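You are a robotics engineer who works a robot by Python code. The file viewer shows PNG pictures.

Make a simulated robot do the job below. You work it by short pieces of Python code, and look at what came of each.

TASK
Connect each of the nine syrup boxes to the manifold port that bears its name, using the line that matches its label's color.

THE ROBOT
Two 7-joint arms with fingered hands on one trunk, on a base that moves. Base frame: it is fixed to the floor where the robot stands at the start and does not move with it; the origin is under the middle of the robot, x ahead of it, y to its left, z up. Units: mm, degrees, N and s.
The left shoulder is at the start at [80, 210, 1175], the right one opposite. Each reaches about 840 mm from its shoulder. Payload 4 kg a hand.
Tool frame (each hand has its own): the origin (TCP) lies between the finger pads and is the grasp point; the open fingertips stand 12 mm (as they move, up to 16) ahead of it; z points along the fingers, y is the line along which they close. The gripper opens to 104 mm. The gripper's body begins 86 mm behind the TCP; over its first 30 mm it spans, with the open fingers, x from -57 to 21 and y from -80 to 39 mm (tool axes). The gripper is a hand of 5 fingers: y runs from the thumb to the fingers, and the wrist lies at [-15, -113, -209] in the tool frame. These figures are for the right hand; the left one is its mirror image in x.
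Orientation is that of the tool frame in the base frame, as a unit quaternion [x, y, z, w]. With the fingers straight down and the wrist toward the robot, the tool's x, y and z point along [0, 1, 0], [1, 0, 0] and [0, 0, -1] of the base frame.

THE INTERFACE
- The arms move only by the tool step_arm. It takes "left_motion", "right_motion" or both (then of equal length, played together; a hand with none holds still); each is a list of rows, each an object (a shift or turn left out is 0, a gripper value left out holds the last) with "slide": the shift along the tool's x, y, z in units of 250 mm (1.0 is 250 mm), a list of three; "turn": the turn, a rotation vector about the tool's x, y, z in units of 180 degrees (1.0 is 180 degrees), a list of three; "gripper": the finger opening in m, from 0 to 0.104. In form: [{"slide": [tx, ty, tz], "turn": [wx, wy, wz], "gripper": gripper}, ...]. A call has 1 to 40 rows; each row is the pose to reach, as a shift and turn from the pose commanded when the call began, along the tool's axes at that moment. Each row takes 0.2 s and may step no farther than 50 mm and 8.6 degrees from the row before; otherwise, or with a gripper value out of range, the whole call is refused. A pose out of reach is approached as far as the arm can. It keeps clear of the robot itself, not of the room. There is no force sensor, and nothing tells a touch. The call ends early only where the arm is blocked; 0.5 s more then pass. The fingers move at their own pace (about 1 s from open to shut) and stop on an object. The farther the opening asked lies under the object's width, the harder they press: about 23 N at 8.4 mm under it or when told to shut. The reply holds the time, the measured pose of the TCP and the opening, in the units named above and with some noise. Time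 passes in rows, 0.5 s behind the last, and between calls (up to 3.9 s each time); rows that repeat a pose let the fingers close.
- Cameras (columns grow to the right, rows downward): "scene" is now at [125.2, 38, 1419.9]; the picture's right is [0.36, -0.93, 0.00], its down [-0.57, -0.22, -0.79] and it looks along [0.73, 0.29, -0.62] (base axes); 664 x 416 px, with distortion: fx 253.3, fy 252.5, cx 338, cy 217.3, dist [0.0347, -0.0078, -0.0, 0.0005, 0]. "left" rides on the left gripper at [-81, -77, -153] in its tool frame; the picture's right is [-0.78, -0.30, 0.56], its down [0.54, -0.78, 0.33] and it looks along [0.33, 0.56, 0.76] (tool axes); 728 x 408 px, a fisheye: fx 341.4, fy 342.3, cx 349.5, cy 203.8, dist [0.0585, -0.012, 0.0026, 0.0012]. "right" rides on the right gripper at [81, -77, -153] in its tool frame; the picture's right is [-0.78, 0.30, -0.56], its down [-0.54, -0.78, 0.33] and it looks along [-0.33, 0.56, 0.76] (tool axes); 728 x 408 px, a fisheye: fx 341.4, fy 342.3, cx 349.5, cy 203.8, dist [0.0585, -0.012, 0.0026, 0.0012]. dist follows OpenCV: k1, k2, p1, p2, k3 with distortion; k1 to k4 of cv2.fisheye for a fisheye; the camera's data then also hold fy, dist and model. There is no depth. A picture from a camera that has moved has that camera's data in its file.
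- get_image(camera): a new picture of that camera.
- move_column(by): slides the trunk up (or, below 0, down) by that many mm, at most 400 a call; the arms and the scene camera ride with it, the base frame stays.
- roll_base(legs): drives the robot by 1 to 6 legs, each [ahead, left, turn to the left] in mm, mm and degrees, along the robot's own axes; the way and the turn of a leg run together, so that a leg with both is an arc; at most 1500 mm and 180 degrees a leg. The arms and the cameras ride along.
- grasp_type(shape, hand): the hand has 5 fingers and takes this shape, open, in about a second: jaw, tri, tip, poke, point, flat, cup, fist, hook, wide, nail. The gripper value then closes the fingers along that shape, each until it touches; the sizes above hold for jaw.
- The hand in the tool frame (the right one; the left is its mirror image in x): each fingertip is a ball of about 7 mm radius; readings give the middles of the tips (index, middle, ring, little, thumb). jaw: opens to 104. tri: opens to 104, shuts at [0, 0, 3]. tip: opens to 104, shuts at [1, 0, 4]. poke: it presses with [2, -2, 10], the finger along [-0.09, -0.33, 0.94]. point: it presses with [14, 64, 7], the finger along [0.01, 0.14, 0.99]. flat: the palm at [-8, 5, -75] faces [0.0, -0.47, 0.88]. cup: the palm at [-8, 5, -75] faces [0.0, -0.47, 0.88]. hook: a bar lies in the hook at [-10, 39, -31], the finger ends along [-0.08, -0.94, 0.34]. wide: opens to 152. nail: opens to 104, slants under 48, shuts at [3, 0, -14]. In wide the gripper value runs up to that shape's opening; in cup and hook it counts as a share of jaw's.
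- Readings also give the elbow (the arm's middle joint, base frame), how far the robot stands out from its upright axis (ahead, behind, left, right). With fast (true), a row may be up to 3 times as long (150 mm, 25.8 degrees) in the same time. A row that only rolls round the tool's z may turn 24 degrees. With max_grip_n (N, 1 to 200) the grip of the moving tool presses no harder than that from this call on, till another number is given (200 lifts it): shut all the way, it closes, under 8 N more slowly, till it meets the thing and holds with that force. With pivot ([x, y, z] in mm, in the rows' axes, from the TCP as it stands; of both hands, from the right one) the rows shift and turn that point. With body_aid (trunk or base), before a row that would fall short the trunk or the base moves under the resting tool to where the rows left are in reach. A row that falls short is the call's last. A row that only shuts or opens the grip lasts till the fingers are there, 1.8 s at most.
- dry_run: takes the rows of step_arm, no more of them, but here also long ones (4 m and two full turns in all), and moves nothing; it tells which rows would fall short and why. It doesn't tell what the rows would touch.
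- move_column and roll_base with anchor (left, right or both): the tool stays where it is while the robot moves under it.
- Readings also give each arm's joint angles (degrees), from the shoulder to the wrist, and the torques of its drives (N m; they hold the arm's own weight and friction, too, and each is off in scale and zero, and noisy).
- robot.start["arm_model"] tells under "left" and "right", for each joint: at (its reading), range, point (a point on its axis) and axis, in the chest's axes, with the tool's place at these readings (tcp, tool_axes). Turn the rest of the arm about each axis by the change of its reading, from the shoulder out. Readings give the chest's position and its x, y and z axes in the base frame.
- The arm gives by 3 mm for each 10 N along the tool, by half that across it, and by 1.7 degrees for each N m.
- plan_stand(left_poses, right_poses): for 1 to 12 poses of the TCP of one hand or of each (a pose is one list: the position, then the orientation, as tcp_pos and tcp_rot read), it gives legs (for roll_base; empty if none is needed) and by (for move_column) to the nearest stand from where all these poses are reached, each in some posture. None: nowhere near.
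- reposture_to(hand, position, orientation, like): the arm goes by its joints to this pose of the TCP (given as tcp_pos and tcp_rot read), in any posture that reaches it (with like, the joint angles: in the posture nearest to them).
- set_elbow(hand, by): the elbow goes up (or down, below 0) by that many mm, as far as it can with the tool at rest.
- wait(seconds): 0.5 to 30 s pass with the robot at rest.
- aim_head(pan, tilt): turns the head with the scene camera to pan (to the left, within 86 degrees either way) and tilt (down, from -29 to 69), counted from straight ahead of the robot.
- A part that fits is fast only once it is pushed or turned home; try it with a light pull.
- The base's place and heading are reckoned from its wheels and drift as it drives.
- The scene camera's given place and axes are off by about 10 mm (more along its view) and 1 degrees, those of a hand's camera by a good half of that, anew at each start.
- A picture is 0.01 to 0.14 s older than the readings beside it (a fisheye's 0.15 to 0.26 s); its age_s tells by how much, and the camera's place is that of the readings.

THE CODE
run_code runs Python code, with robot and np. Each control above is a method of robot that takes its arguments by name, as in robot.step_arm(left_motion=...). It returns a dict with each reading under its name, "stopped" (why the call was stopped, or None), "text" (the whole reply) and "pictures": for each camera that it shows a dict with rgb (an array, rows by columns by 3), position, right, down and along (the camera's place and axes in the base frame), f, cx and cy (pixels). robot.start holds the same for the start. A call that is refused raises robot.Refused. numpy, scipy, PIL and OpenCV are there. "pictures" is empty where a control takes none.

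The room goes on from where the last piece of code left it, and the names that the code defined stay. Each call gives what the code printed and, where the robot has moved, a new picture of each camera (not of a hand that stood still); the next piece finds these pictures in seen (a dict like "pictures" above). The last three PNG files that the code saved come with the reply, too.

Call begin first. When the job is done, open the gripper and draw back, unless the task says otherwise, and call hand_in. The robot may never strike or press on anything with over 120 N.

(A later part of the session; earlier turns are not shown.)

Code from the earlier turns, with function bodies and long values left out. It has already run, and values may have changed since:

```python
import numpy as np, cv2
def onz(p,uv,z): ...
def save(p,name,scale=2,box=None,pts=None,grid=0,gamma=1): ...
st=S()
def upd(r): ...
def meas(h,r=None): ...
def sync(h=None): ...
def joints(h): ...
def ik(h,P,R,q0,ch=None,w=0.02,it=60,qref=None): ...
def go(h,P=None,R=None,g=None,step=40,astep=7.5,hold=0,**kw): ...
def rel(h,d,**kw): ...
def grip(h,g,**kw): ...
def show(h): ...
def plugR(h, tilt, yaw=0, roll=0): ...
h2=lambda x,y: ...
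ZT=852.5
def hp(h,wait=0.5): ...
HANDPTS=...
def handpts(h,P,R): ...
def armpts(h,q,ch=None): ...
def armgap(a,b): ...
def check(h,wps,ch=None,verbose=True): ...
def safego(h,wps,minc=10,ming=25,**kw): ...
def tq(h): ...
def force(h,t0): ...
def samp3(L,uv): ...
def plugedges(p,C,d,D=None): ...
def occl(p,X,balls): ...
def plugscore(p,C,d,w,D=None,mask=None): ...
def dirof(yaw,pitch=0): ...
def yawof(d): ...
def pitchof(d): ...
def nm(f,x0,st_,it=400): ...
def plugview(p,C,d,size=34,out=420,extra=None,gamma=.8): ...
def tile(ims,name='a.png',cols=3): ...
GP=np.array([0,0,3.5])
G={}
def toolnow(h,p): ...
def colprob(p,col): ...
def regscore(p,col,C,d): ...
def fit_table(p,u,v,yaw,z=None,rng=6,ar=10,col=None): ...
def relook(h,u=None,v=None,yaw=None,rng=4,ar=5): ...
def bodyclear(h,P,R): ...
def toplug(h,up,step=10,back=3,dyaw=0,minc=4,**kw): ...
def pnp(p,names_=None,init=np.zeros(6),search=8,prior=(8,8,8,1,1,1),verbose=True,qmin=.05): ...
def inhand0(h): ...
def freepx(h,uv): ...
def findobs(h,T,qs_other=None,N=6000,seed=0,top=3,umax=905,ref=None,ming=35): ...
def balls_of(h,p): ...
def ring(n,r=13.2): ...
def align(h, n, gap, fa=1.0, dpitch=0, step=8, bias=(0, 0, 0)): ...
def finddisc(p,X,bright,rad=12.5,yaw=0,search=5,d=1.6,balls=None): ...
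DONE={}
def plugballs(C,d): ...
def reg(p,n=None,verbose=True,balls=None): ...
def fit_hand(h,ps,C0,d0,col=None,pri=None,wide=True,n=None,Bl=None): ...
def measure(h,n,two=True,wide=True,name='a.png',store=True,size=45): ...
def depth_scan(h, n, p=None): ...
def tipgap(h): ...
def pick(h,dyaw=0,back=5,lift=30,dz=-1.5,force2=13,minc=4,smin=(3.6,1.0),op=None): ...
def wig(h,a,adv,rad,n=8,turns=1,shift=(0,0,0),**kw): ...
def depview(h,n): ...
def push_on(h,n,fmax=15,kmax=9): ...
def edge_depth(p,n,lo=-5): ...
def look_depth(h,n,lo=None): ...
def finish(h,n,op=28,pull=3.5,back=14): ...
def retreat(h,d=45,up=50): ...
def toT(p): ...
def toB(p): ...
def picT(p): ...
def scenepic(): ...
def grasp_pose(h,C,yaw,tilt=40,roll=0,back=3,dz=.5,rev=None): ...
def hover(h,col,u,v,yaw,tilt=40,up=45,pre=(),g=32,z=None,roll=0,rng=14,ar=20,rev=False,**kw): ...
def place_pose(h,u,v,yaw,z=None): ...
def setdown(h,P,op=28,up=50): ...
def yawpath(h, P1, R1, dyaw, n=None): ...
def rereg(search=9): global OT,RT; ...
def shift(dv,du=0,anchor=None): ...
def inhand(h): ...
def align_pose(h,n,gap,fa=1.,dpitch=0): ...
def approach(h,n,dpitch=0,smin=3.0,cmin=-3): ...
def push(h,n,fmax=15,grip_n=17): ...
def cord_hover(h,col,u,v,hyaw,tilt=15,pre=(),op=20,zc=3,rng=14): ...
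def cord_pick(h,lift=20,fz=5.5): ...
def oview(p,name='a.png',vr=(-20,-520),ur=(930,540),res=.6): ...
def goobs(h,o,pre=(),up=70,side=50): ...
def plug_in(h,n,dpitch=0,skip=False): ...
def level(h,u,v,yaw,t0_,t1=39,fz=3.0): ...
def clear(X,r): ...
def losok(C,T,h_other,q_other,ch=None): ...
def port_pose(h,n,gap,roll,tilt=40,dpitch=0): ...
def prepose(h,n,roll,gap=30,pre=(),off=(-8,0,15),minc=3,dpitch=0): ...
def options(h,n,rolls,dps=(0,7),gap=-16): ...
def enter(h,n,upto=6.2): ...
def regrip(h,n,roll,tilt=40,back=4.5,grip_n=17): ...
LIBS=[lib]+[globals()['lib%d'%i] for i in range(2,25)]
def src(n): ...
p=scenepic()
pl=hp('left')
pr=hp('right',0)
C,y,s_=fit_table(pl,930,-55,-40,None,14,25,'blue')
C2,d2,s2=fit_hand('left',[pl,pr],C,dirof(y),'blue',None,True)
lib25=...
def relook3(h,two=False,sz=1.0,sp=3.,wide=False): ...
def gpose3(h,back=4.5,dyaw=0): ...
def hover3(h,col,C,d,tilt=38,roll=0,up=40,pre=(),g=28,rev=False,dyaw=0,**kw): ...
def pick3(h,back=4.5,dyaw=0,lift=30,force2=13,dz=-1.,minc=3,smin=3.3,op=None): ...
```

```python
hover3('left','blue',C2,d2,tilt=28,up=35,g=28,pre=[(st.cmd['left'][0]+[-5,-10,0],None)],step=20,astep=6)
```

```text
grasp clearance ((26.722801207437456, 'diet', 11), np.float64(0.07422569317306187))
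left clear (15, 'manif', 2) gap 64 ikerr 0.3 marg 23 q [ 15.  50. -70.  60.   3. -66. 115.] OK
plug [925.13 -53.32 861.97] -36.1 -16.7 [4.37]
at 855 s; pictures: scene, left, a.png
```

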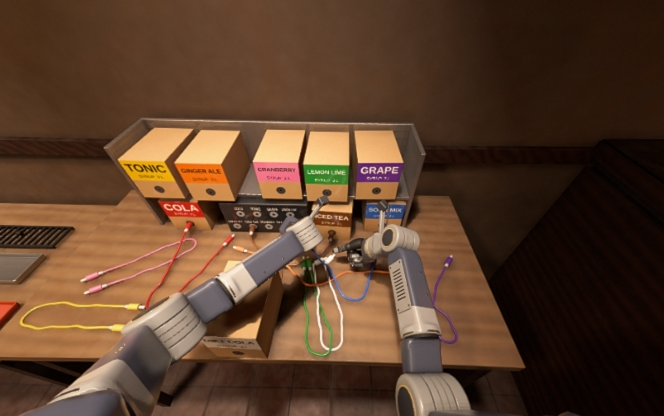

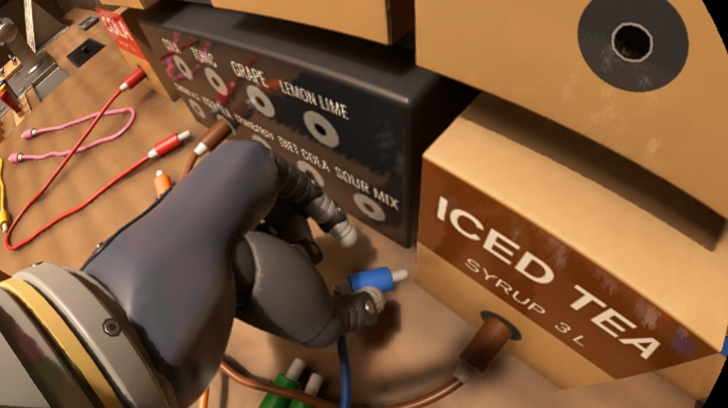

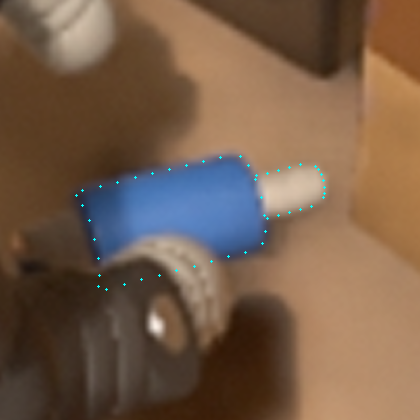

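```python
print(pick3('left',back=4.5,lift=22))
```

```text
plug [923.98 -54.05 861.96] -36.4 -16.9 [4.31]
plug [923.99 -52.95 861.99] -36.9 -16.5 [4.14]
F [ 0.75  0.12 -0.83] err [ 0.7  -0.57 -0.52]
tip gaps 26.2 25.6 25.6
in hand [-4.48  0.5   7.55] [-0.72 -0.07  0.69] [4.36] 25.6
behind centre 6.0 pitch -15.4
True
at 868 s; pictures: scene, left, a.png
```

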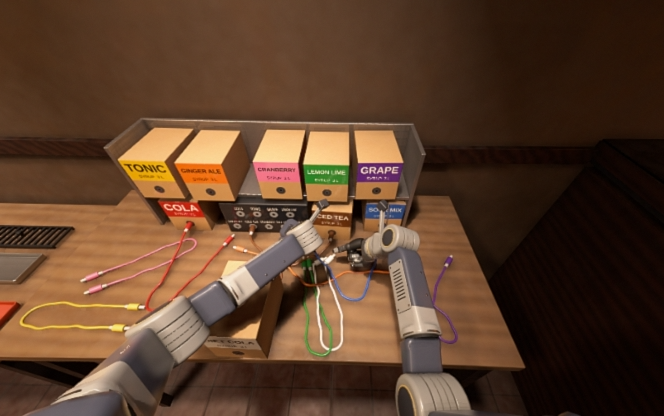

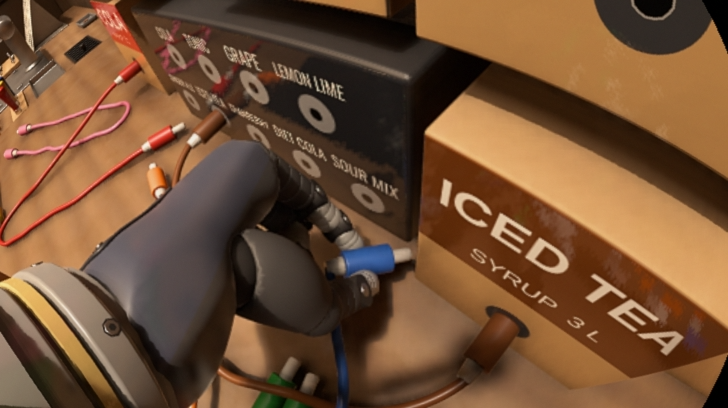

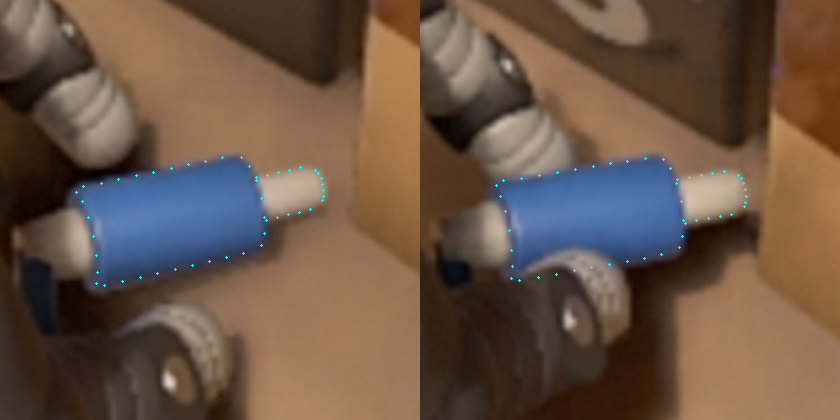

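```python
options('left','mSOUR',(-10,-18,-25,-32),dps=(0,))
```

```text
-10 0 body 6 ('icedL', 0) ik 0.0 fingers 15 ('table', 3) cam [ 895.  -85. 1076.]
-18 0 body 10 ('icedL', 0) ik 0.3 fingers 14 ('table', 3) cam [ 896.  -58. 1082.]
-25 0 body 14 ('icedL', 0) ik 0.1 fingers 13 ('table', 3) cam [ 897.  -33. 1085.]
-32 0 body 18 ('icedL', 0) ik 0.0 fingers 12 ('table', 3) cam [ 898.   -9. 1084.]
at 868 s; pictures: none, as the robot has not moved
```

```python
P,R=st.cmd['left']
prepose('left','mSOUR',-27,gap=22,pre=[(P+[-12,8,12],R)],off=(-4,0,6))
measure('left','mSOUR')
```

```text
final [  6.  48. -52.  49.   3. -68. 154.] 0.0 (14.874446834810506, 'icedL', 0)
left clear (11, 'table', 0) gap 63 ikerr 0.1 marg 17 q [ 12.  42. -55.  61.  -0. -73. 155.] OK
 reg left 7 seen [-1.3 -2.2 -0.8 -0.1  0.  -0. ]; reg right 11 seen [ 0.8  0.7 -0.2 -0.1 -0.  -0.1];
tip-port [-24.29   0.42   0.83] yaw/pitch 1.7 -0.1 score [4.85, 4.57] Ct [-5.22  0.03  6.99] dt [-0.73 -0.04  0.68] w 12.5
at 874 s; pictures: scene, left, a.png
```

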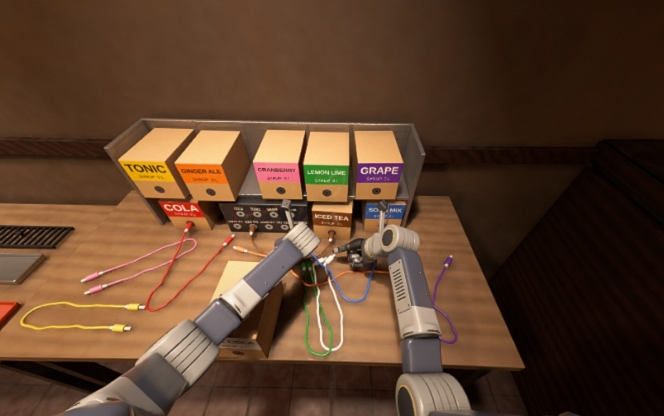

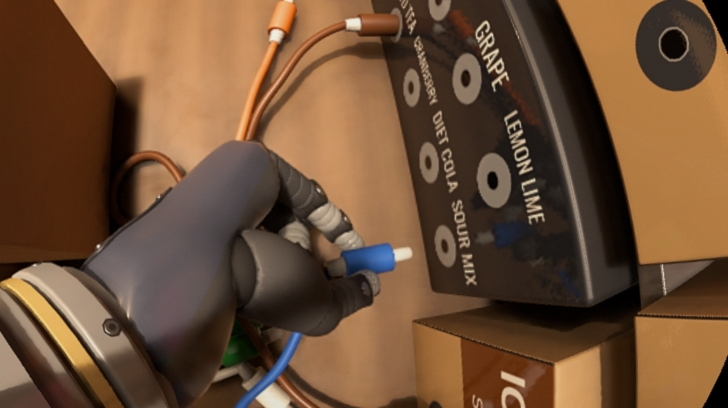

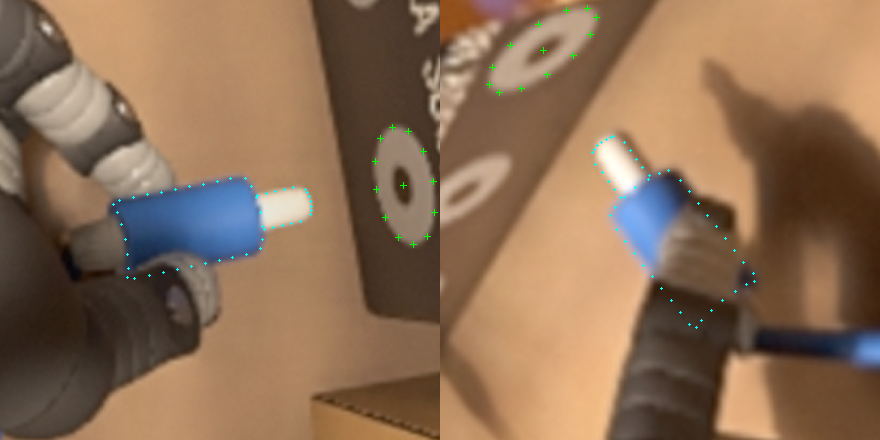

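```python
print(plug_in('left','mSOUR')); print(DONE)
```

```text
reg left 7 seen [-1.1 -1.8 -0.9 -0.  -0.  -0. ]; reg right 11 seen [ 0.7  0.7 -0.2 -0.  -0.  -0.1];
tip-port [-23.99   1.96   0.98] yaw/pitch 4.3 -0.2 score [4.8, 4.65] Ct [-5.7   0.27  7.  ] dt [-0.75  0.    0.66] w 12.5
left clear (10, 'table', 0) gap 68 ikerr 0.0 marg 22 q [ 12.  44. -55.  57.   2. -68. 150.] OK
final clearance 15 ('icedL', 0) reach True
 reg left 6 seen [-0.5 -1.  -0.1 -0.   0.1 -0. ]; reg right 11 seen [ 0.6  0.8 -0.1 -0.  -0.  -0.1];
tip-port [-5.99 -2.44 -0.44] yaw/pitch -3.6 -1.4 score [4.61, 4.62] Ct [-4.16 -0.52  6.42] dt [-0.71 -0.04  0.7 ] w 12.9
 reg left 7 seen [-0.6  0.3  1.  -0.1  0.1 -0.1]; reg right 11 seen [ 0.6  0.8 -0.1 -0.  -0.  -0.1];
tip-port [-2.15  0.88  0.1 ] yaw/pitch 1.2 -0.8 score [4.93, 4.71] Ct [-4.82 -0.56  6.41] dt [-0.72 -0.01  0.7 ] w 12.2
enter [ 3.42  0.71 -1.02] (3.8, 49.7, 1.5)
0 [ 2.85  2.11 -1.58] (6.1, 54.3, 5.6) 25.9
1 [ 5.29 -0.46  0.11] (7.9, 49.5, 7.9) 24.6
2 [ 8.6  -0.17  1.31] (9.2, 46.4, 7.9) 23.2
3 [ 7.58  2.29 -0.42] (12.5, 25.5, 11.7) 25.1
seat [ 7.69 -0.88  0.88]
pull [-5.26 -0.    3.48] depth (13.5, 23.4, 10.8)
free depth (13.2, 26.8, -3.3)
True
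{'COLA': 'red', 'mICED': 'brown', 'ICED': 'brown', 'SOUR': 'blue', 'mSOUR': 'blue'}
at 917 s; pictures: scene, left, a.png
```

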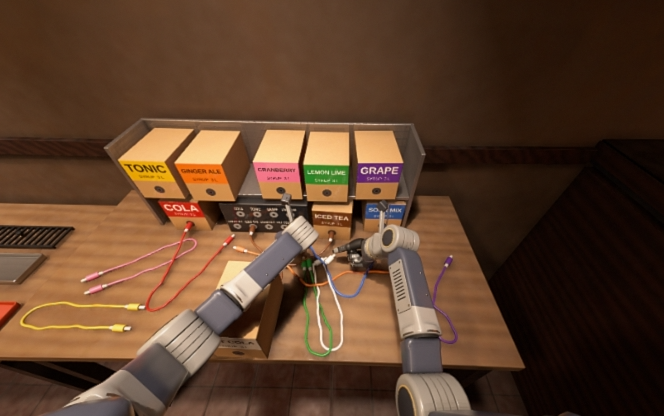

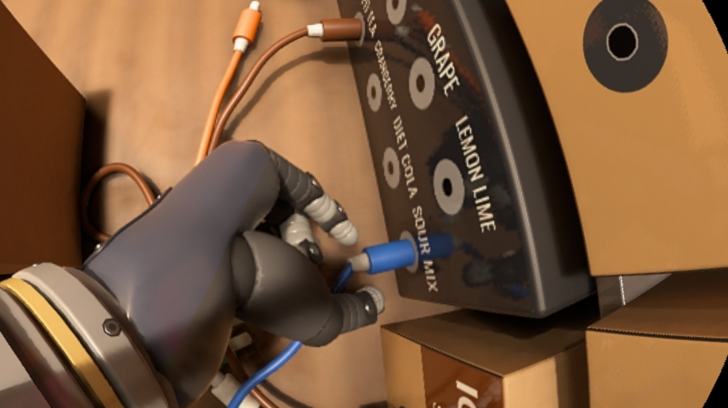

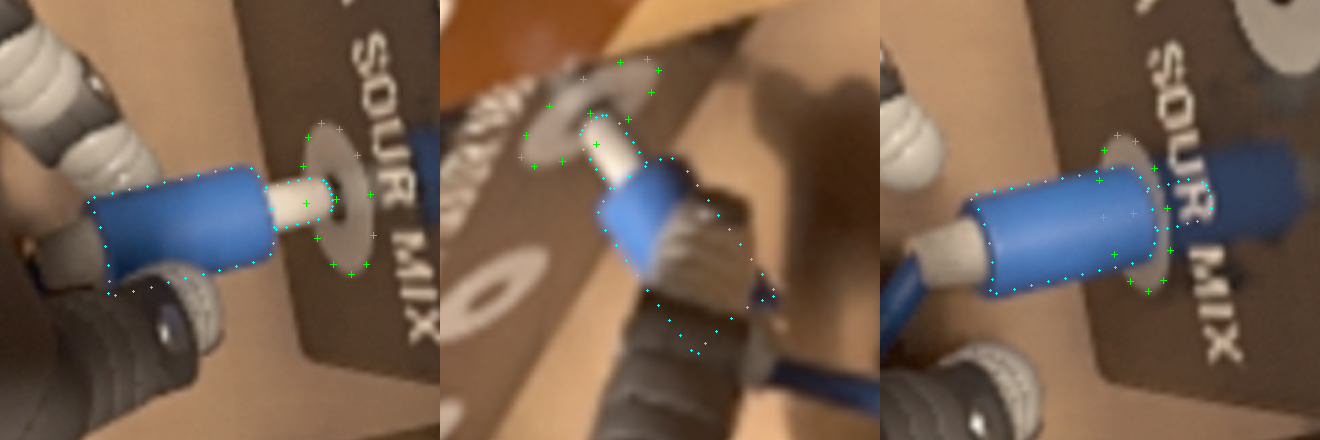

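```python
print(retreat('left'))
pl=hp('left'); pr=hp('right',0); ps_=scenepic()
oview(pl,'a.png',vr=(60,-260),ur=(980,720),res=.3); oview(pr,'b.png',vr=(60,-260),ur=(980,720),res=.3)
```

```text
left clear (22, 'diet', 10) gap 79 ikerr 0.0 marg 19 q [ 20.  43. -56.  79.   2. -86. 148.] OK
True
at 922 s; pictures: scene, left, a.png, b.png
```

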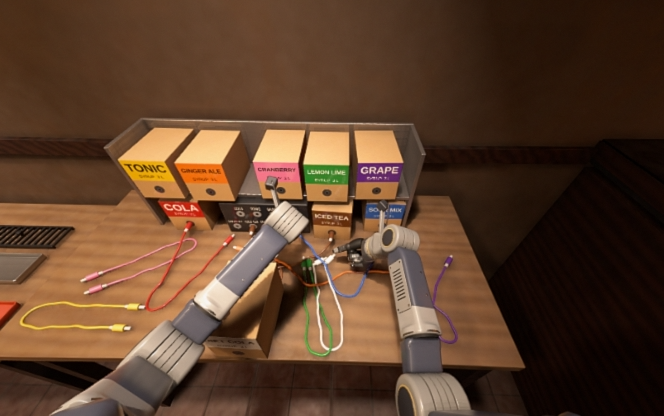

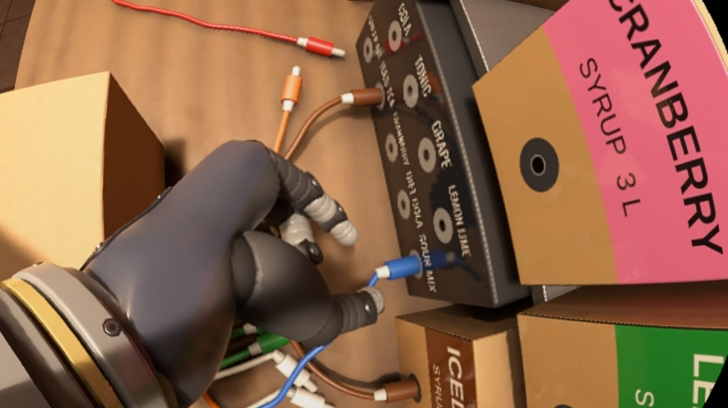

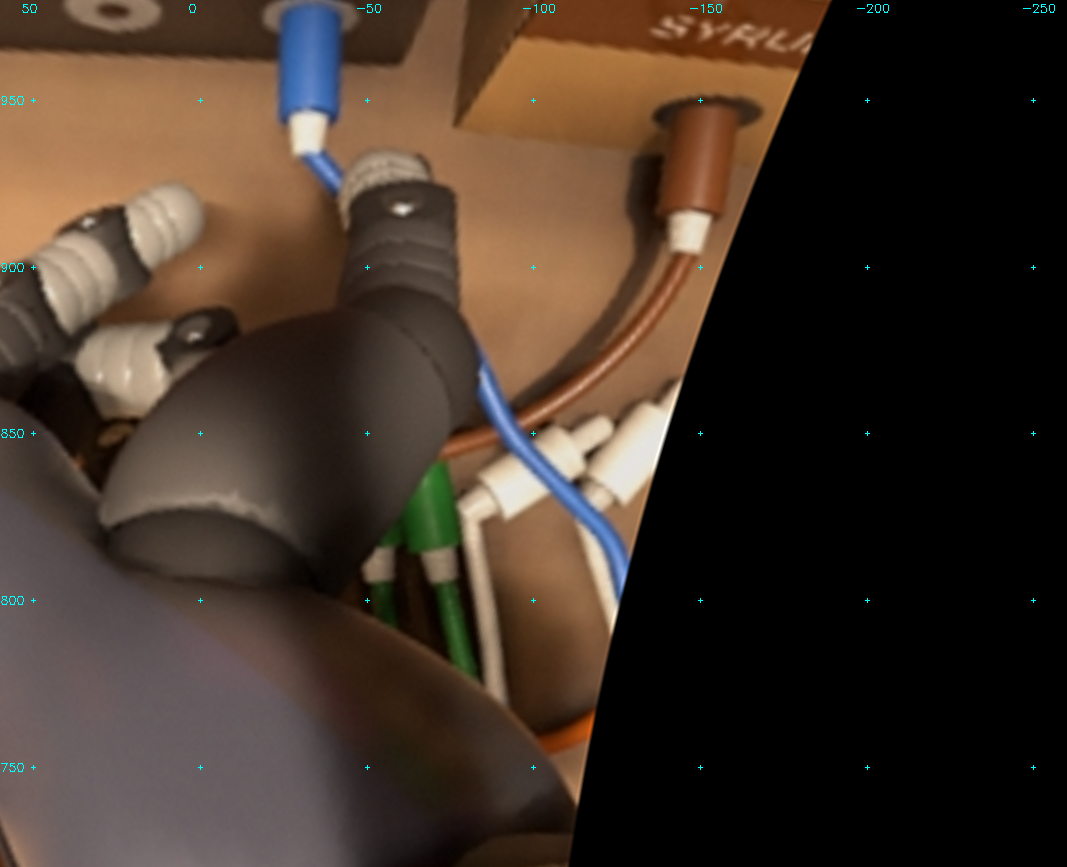

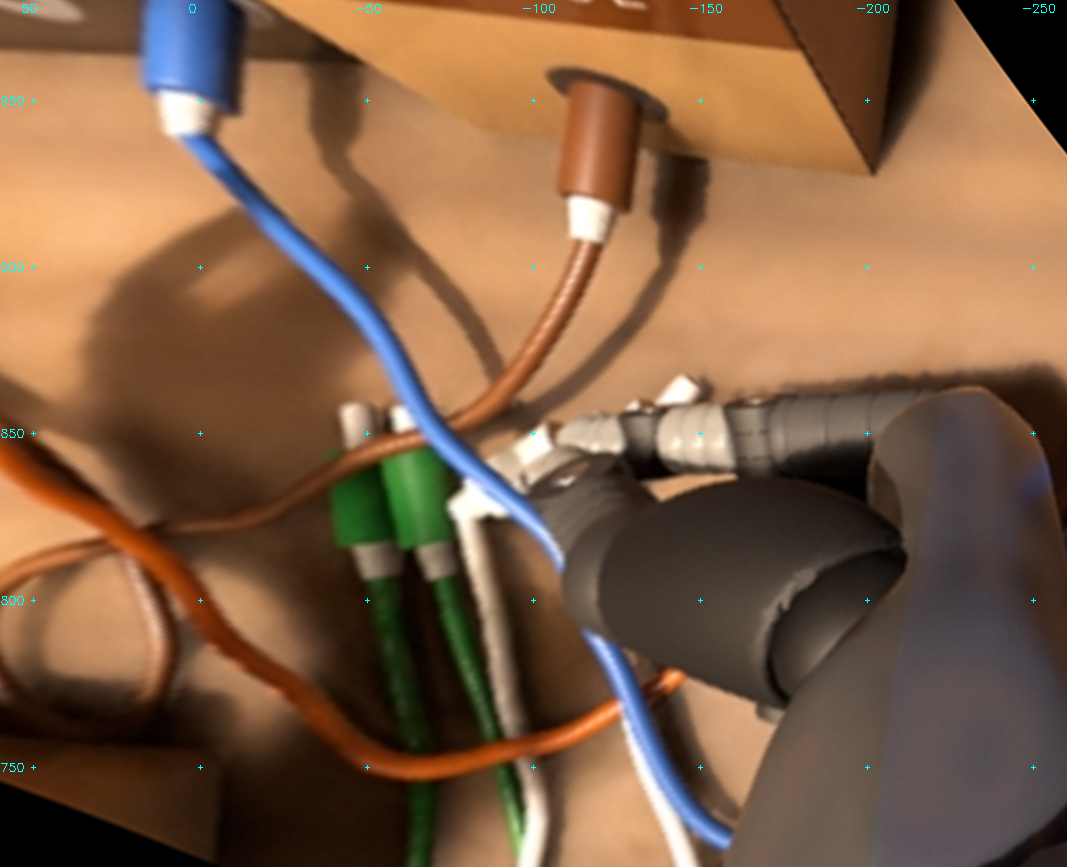

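```python
P,R=st.cmd['left']
print(safego('left',[(P+[-10,90,70],R)]))
P,R=st.cmd['right']
Rk=plugR('right',-8,85,0); PK=np.array([2,-2,10.])
tp=lambda u,v,z:np.array([u,v,z])-Rk@PK
print(safego('right',[(P+[-10,-30,50],R),(tp(868,-235,915),Rk)]))
upd(robot.grasp_type(shape='poke',hand='right')); print(st.r['right_fingertips'],st.r['right_gripper_width'])
check('right',[(tp(868,-235,856),Rk),(tp(875,-430,856),Rk)])
pr=hp('right'); oview(pr,'b.png',vr=(0,-480),ur=(980,660),res=.4)
```

```text
left clear (32, 'diet', 4) gap 130 ikerr 0.0 marg 22 q [ 32.  46. -51.  90.   9. -93. 135.] OK
True
right clear (18, 'icedR', 3) gap 137 ikerr 0.0 marg 30 q [-15.  38.  -9.  65. -18. -73.  25.] OK
True
[[1.9, 7.9, 5.6], [-9.0, -4.2, -44.2], [-24.1, -7.2, -52.6], [-38.6, -8.8, -55.5], [10.4, 2.2, -38.0]] 0.0
right clear (2, 'table', 0) gap 145 ikerr 0.0 marg 45 q [  7.  32.  -3.  63.  -6. -58.  -1.] OK
at 932 s; pictures: scene, right, left, b.png
```

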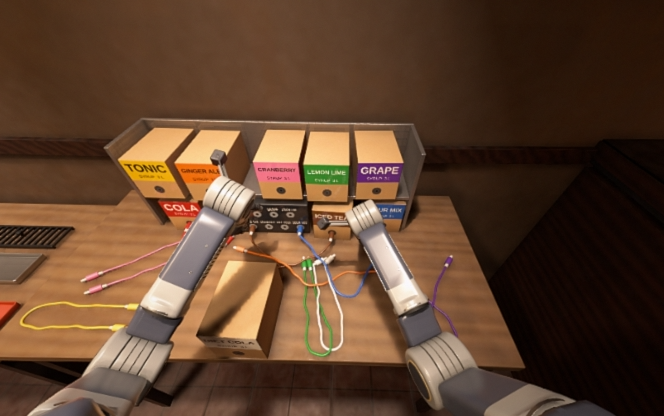

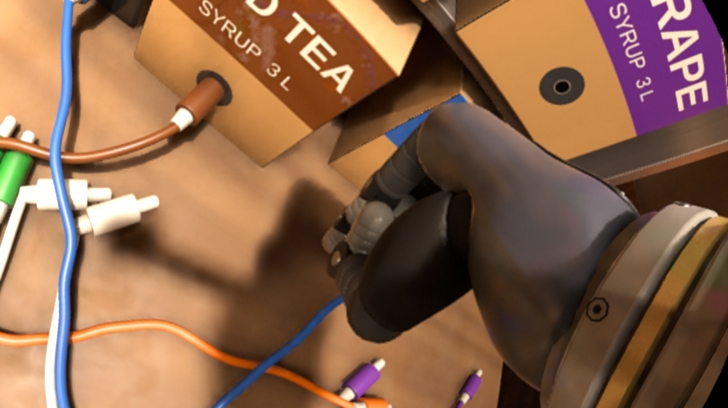

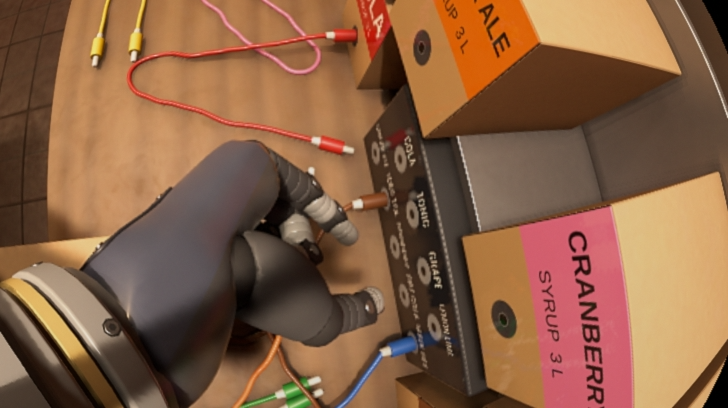

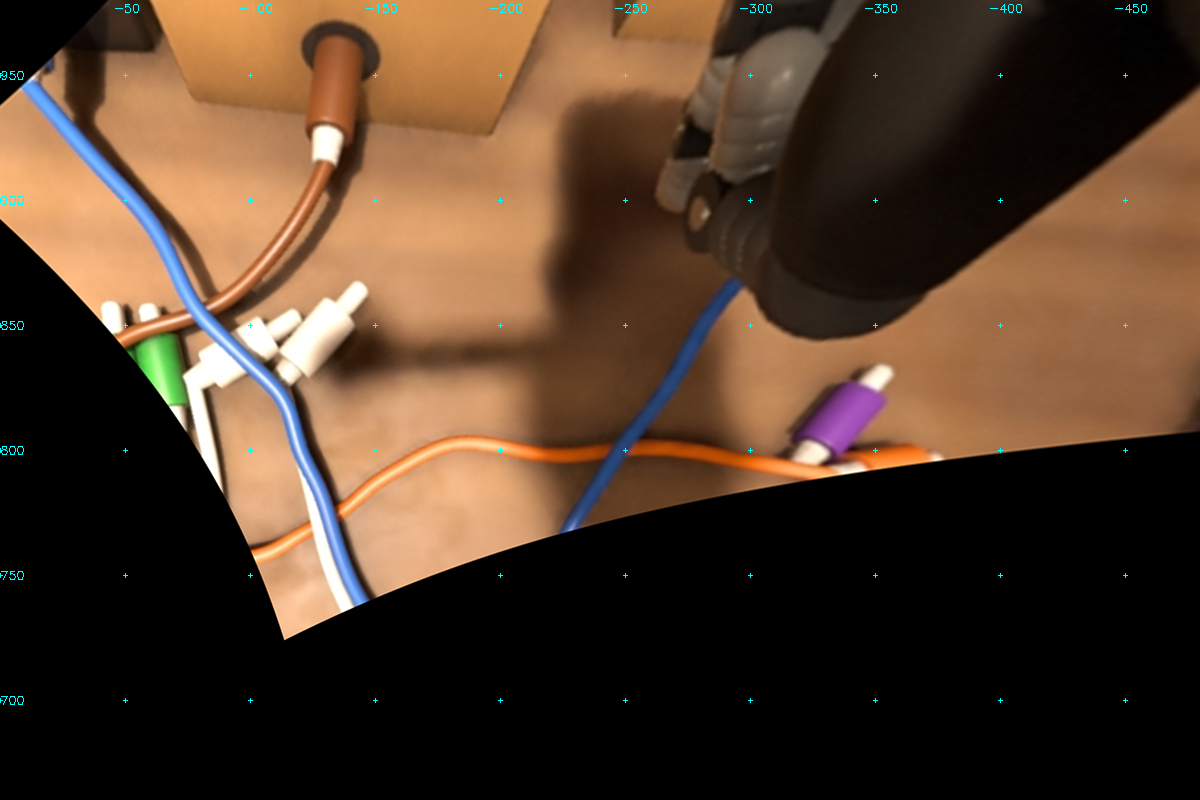

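```python
PK=np.array([1.9,7.9,5.6])
go('right',tp(866,-240,ZT+16),Rk,step=12); t0=tq('right'); go('right',tp(866,-240,ZT+10),Rk,step=4); print(force('right',t0),meas('right')[0]+meas('right')[1]@PK)
go('right',tp(872,-345,ZT+10),Rk,step=8); print(force('right',t0))
p=scenepic(); oview(p,'b.png',vr=(60,-520),ur=(980,620),res=.5)
```

```text
[ 0.3 -0.3 -0. ] [ 865.2  -239.97  862.34]
[-3.06 -2.84 -0.82]
at 938 s; pictures: scene, right, b.png
```

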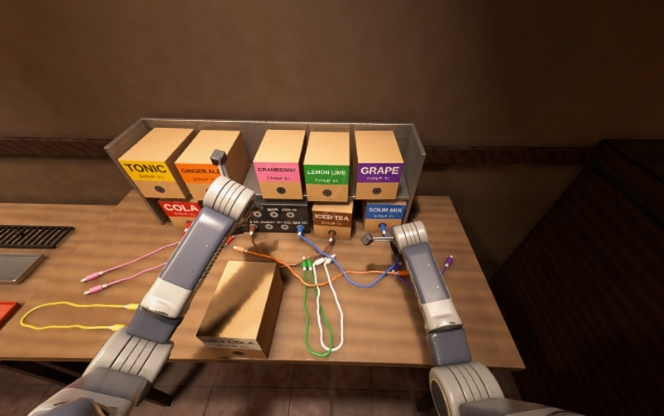

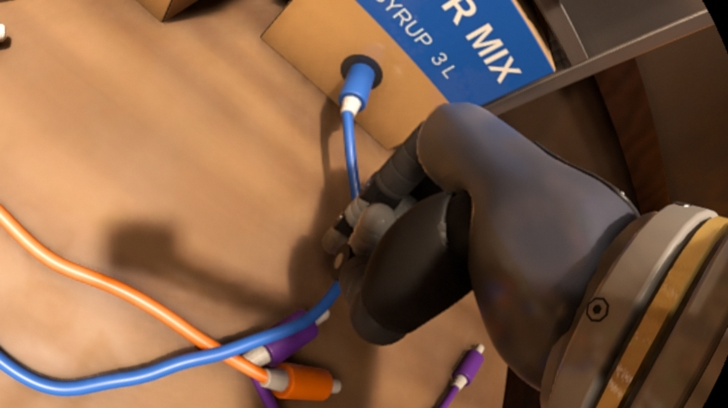

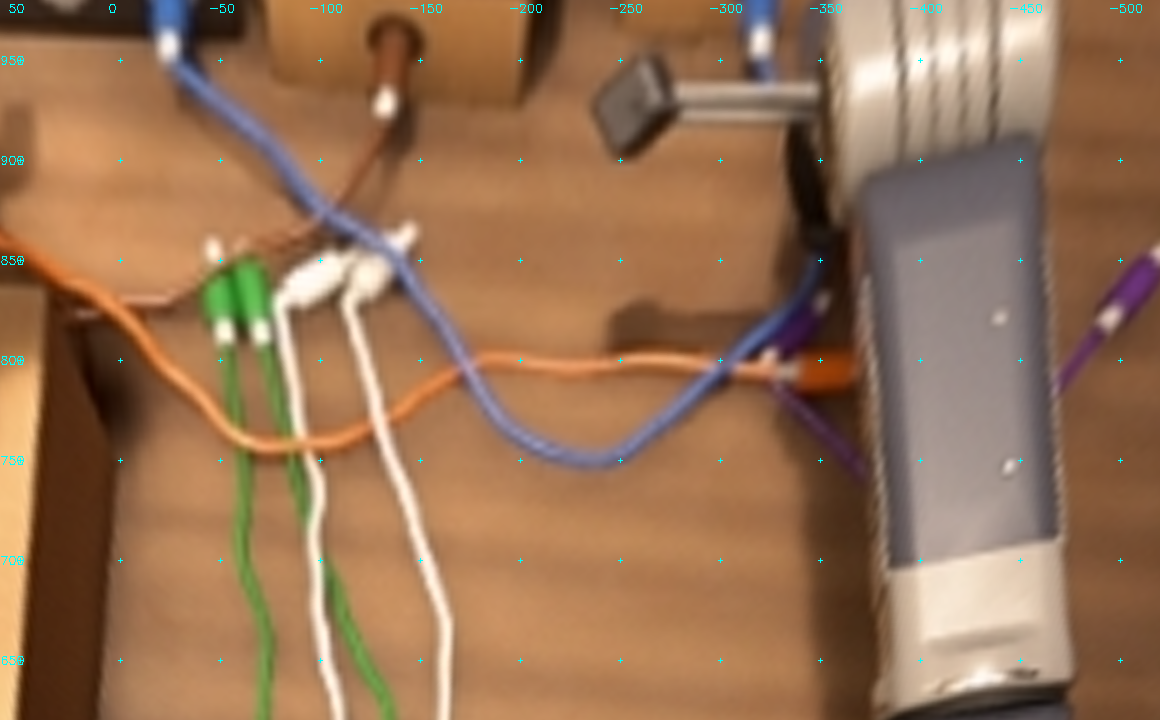

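```python
go('right',tp(880,-375,ZT+10),Rk,step=6); t0=tq('right')
go('right',tp(884,-398,ZT+10),Rk,step=6); print(force('right',t0))
p=scenepic(); oview(p,'b.png',vr=(60,-520),ur=(980,620),res=.5)
```

```text
[-1.29 -2.01  0.68]
at 941 s; pictures: scene, right, b.png
```

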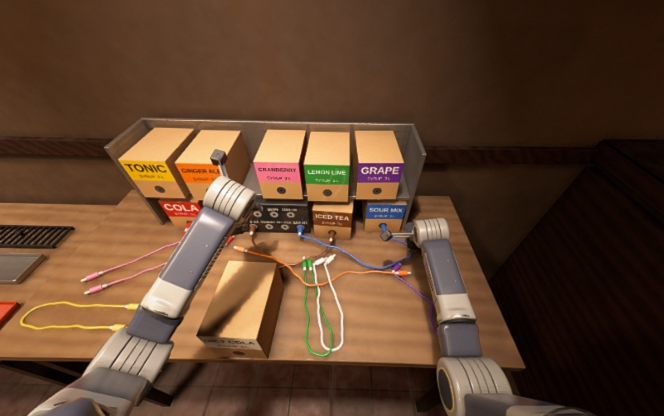

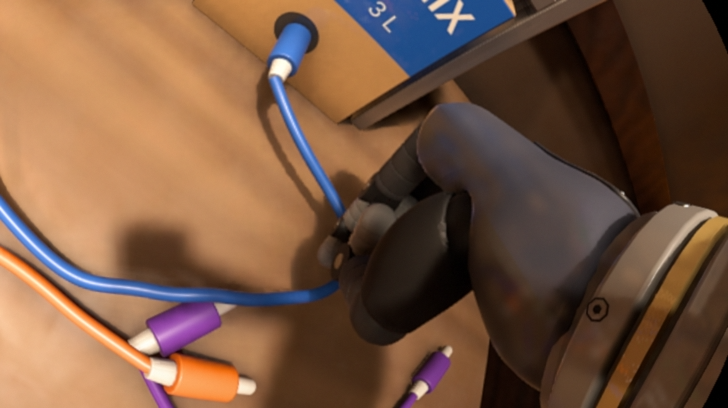

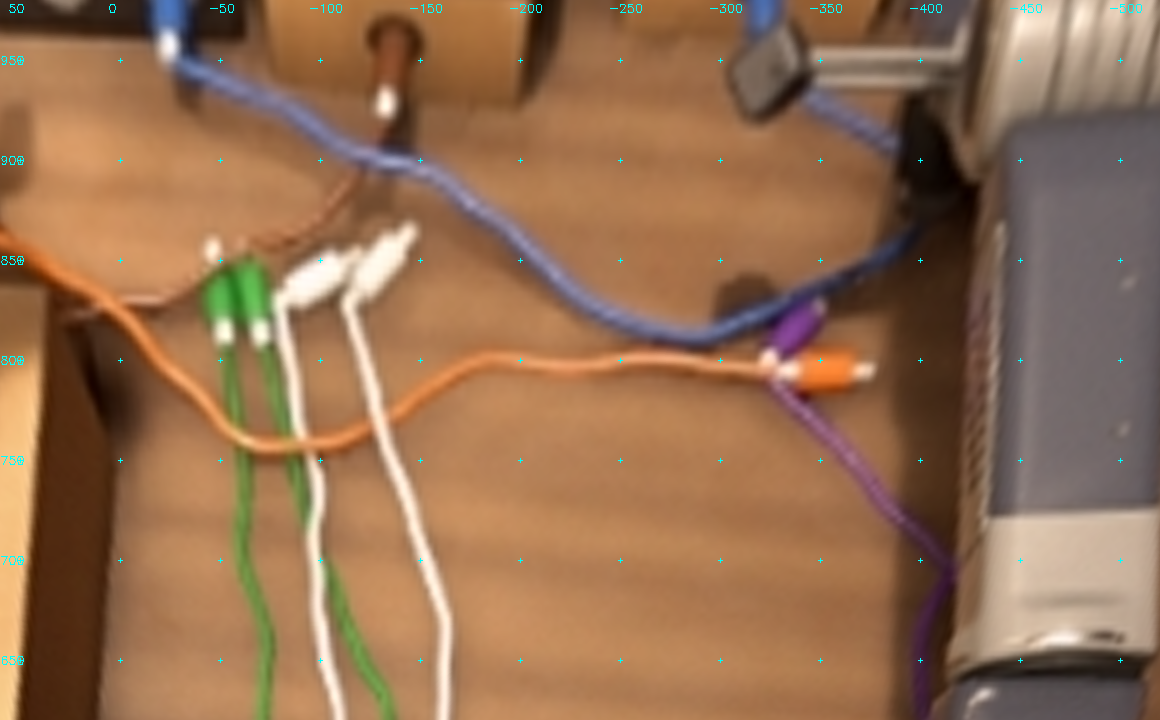

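```python
go('right',tp(905,-408,ZT+10),Rk,step=5); print(force('right',t0))
go('right',tp(900,-398,ZT+12),Rk,step=5); go('right',tp(895,-395,ZT+70),Rk,step=12)
print(safego('right',[(tp(860,-420,ZT+130),Rk)]))
upd(robot.grasp_type(shape='tip',hand='right')); grip('right',26)
p=scenepic(); oview(p,'b.png',vr=(60,-560),ur=(980,540),res=.5)
```

```text
[ 1.14 -2.41  0.98]
right clear (37, 'panelR', 2) gap 279 ikerr 0.0 marg 34 q [  6.  36.  -2.  83.  -6. -81.  -3.] OK
!! deviation right 23.6 2.6 at [ 853.88 -403.6   971.9 ]

False
!! deviation right 17.2 3.2 at [ 850.77 -409.1   975.4 ]
at 952 s; pictures: scene, right, b.png
```

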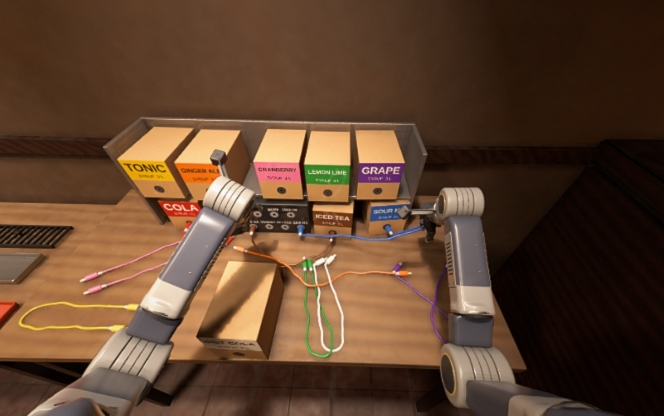

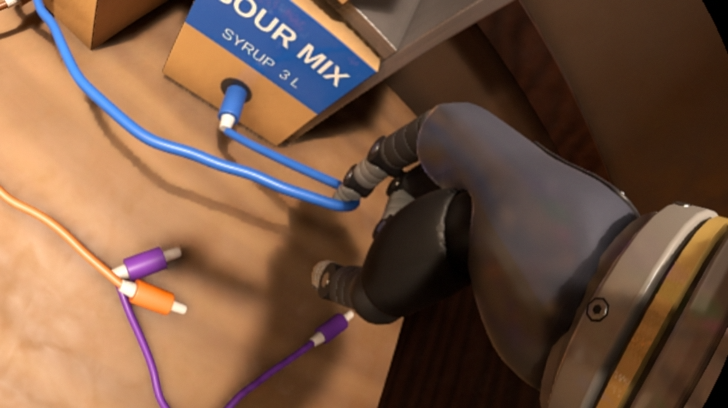

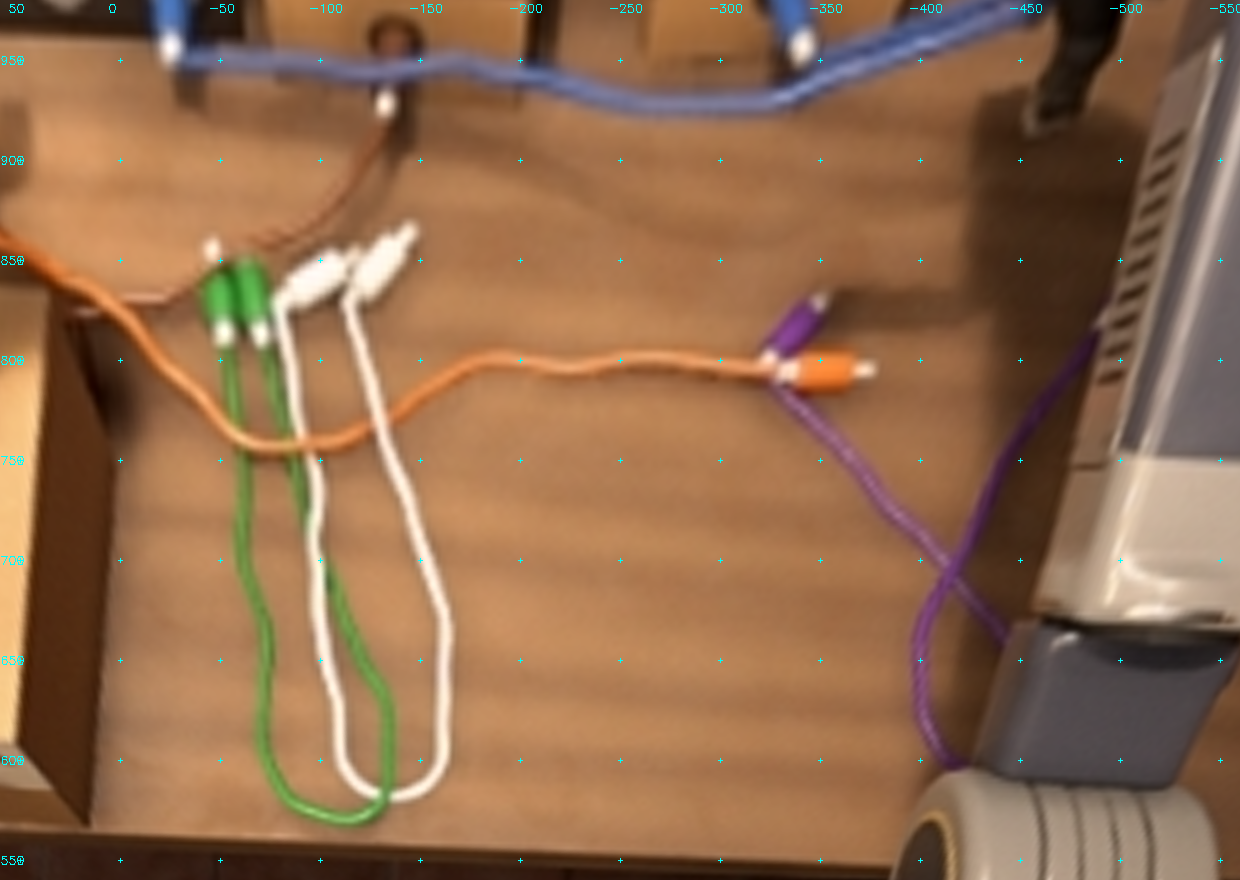

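```python
t0=tq('right'); show('right')
sync('right'); P,R=st.cmd['right']
go('right',[868,-385,930],Rk,step=10); print(force('right',t0)); show('right')
pr=hp('right'); save(pr,'a.png',scale=2)
```

```text
right P [ 850.77 -409.1   975.4 ] cmdErr [ -1.26  11.31 -12.91] aErr [0.56 2.41 2.05] w 27.4 q [  5.4  35.2  -2.4  82.2  -4.2 -82.2  -4.1] elb [ 482.86 -376.88 1036.7 ]
!! deviation right 19.1 3.2 at [ 872.18 -396.88  944.4 ]

[  3.26  18.98 -18.42]
right P [ 872.18 -396.88  944.4 ] cmdErr [  4.18 -11.88  14.4 ] aErr [-0.59 -2.45 -1.93] w 25.5 q [  2.4  32.9  -3.3  76.5 -10.  -70.7   4.7] elb [ 469.5  -370.17 1031.9 ]
at 954 s; pictures: scene, right, a.png
```

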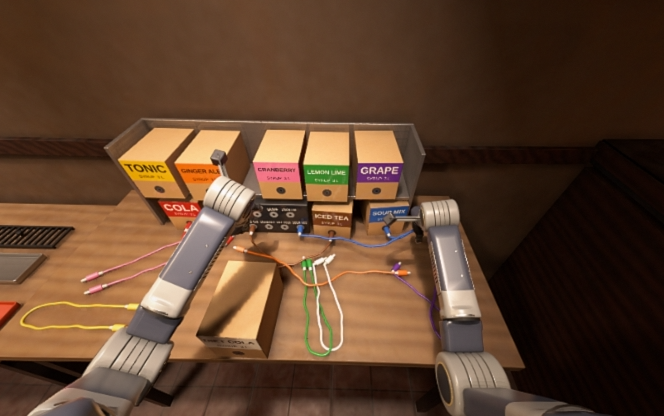

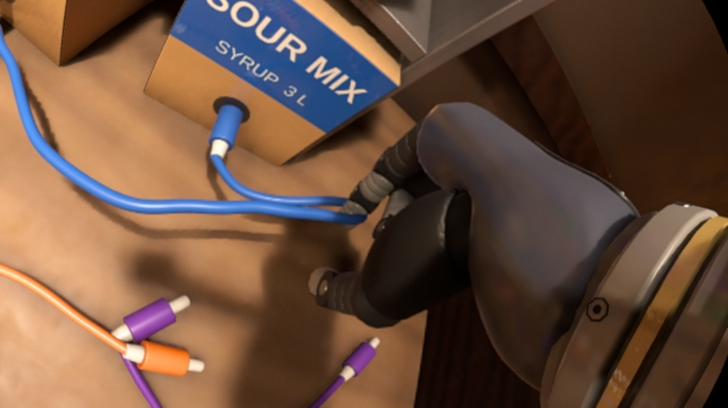

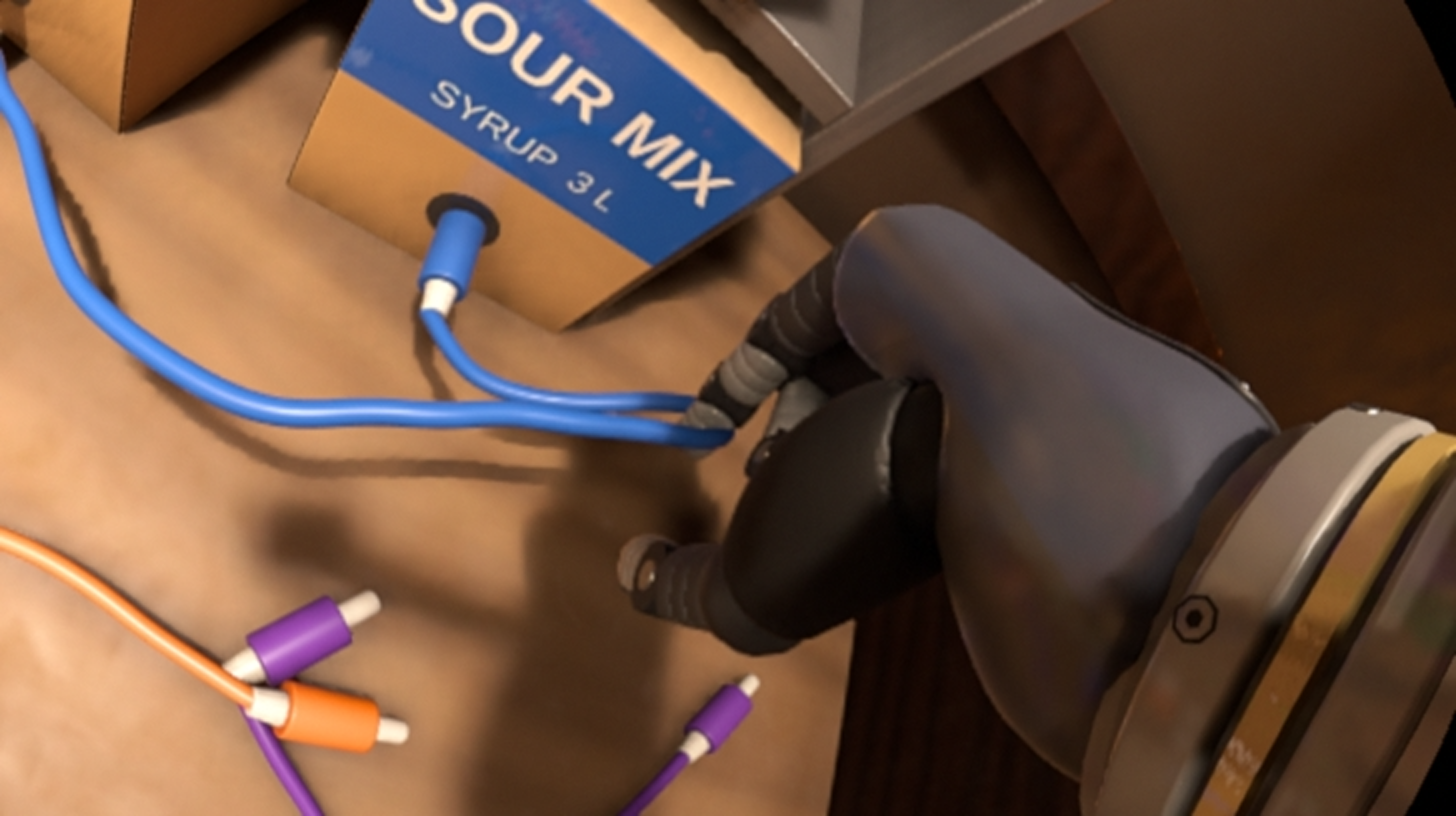

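```python
sync('right')
A_=onz(pr,h2(290,183),ZT); B_=onz(pr,h2(560,330),ZT); print(A_,B_,yawof(A_-B_)-90,(A_+B_)/2)
P,R=st.cmd['right']; f=np.array(st.r['right_fingertips']); print(f); tipw=P+R@f[0]; print(tipw)
R2=plugR('right',50,75,0); P2=np.array([888,-385,925])-R2@f[0]
print(safego('right',[(P2,R2)],step=10,astep=5,minc=8))
pr=hp('right'); save(pr,'a.png',scale=2)
```

```text
[ 950.87 -260.44  852.5 ] [ 963.38 -382.99  852.5 ] 5.82839578225763 [ 957.12 -321.72  852.5 ]
[[ -1.   21.4   3.5]
 [ -9.   -3.8 -47.2]
 [-24.9  -6.3 -56.2]
 [-37.   -7.8 -61.3]
 [ -0.5 -21.1   2.8]]
[ 894.13 -400.58  941.62]
right clear (41, 'panelR', 2) gap 277 ikerr 0.0 marg 45 q [ 11.  27.  16.  66.  46. -64.  -6.] OK
True
at 958 s; pictures: scene, right, a.png
```

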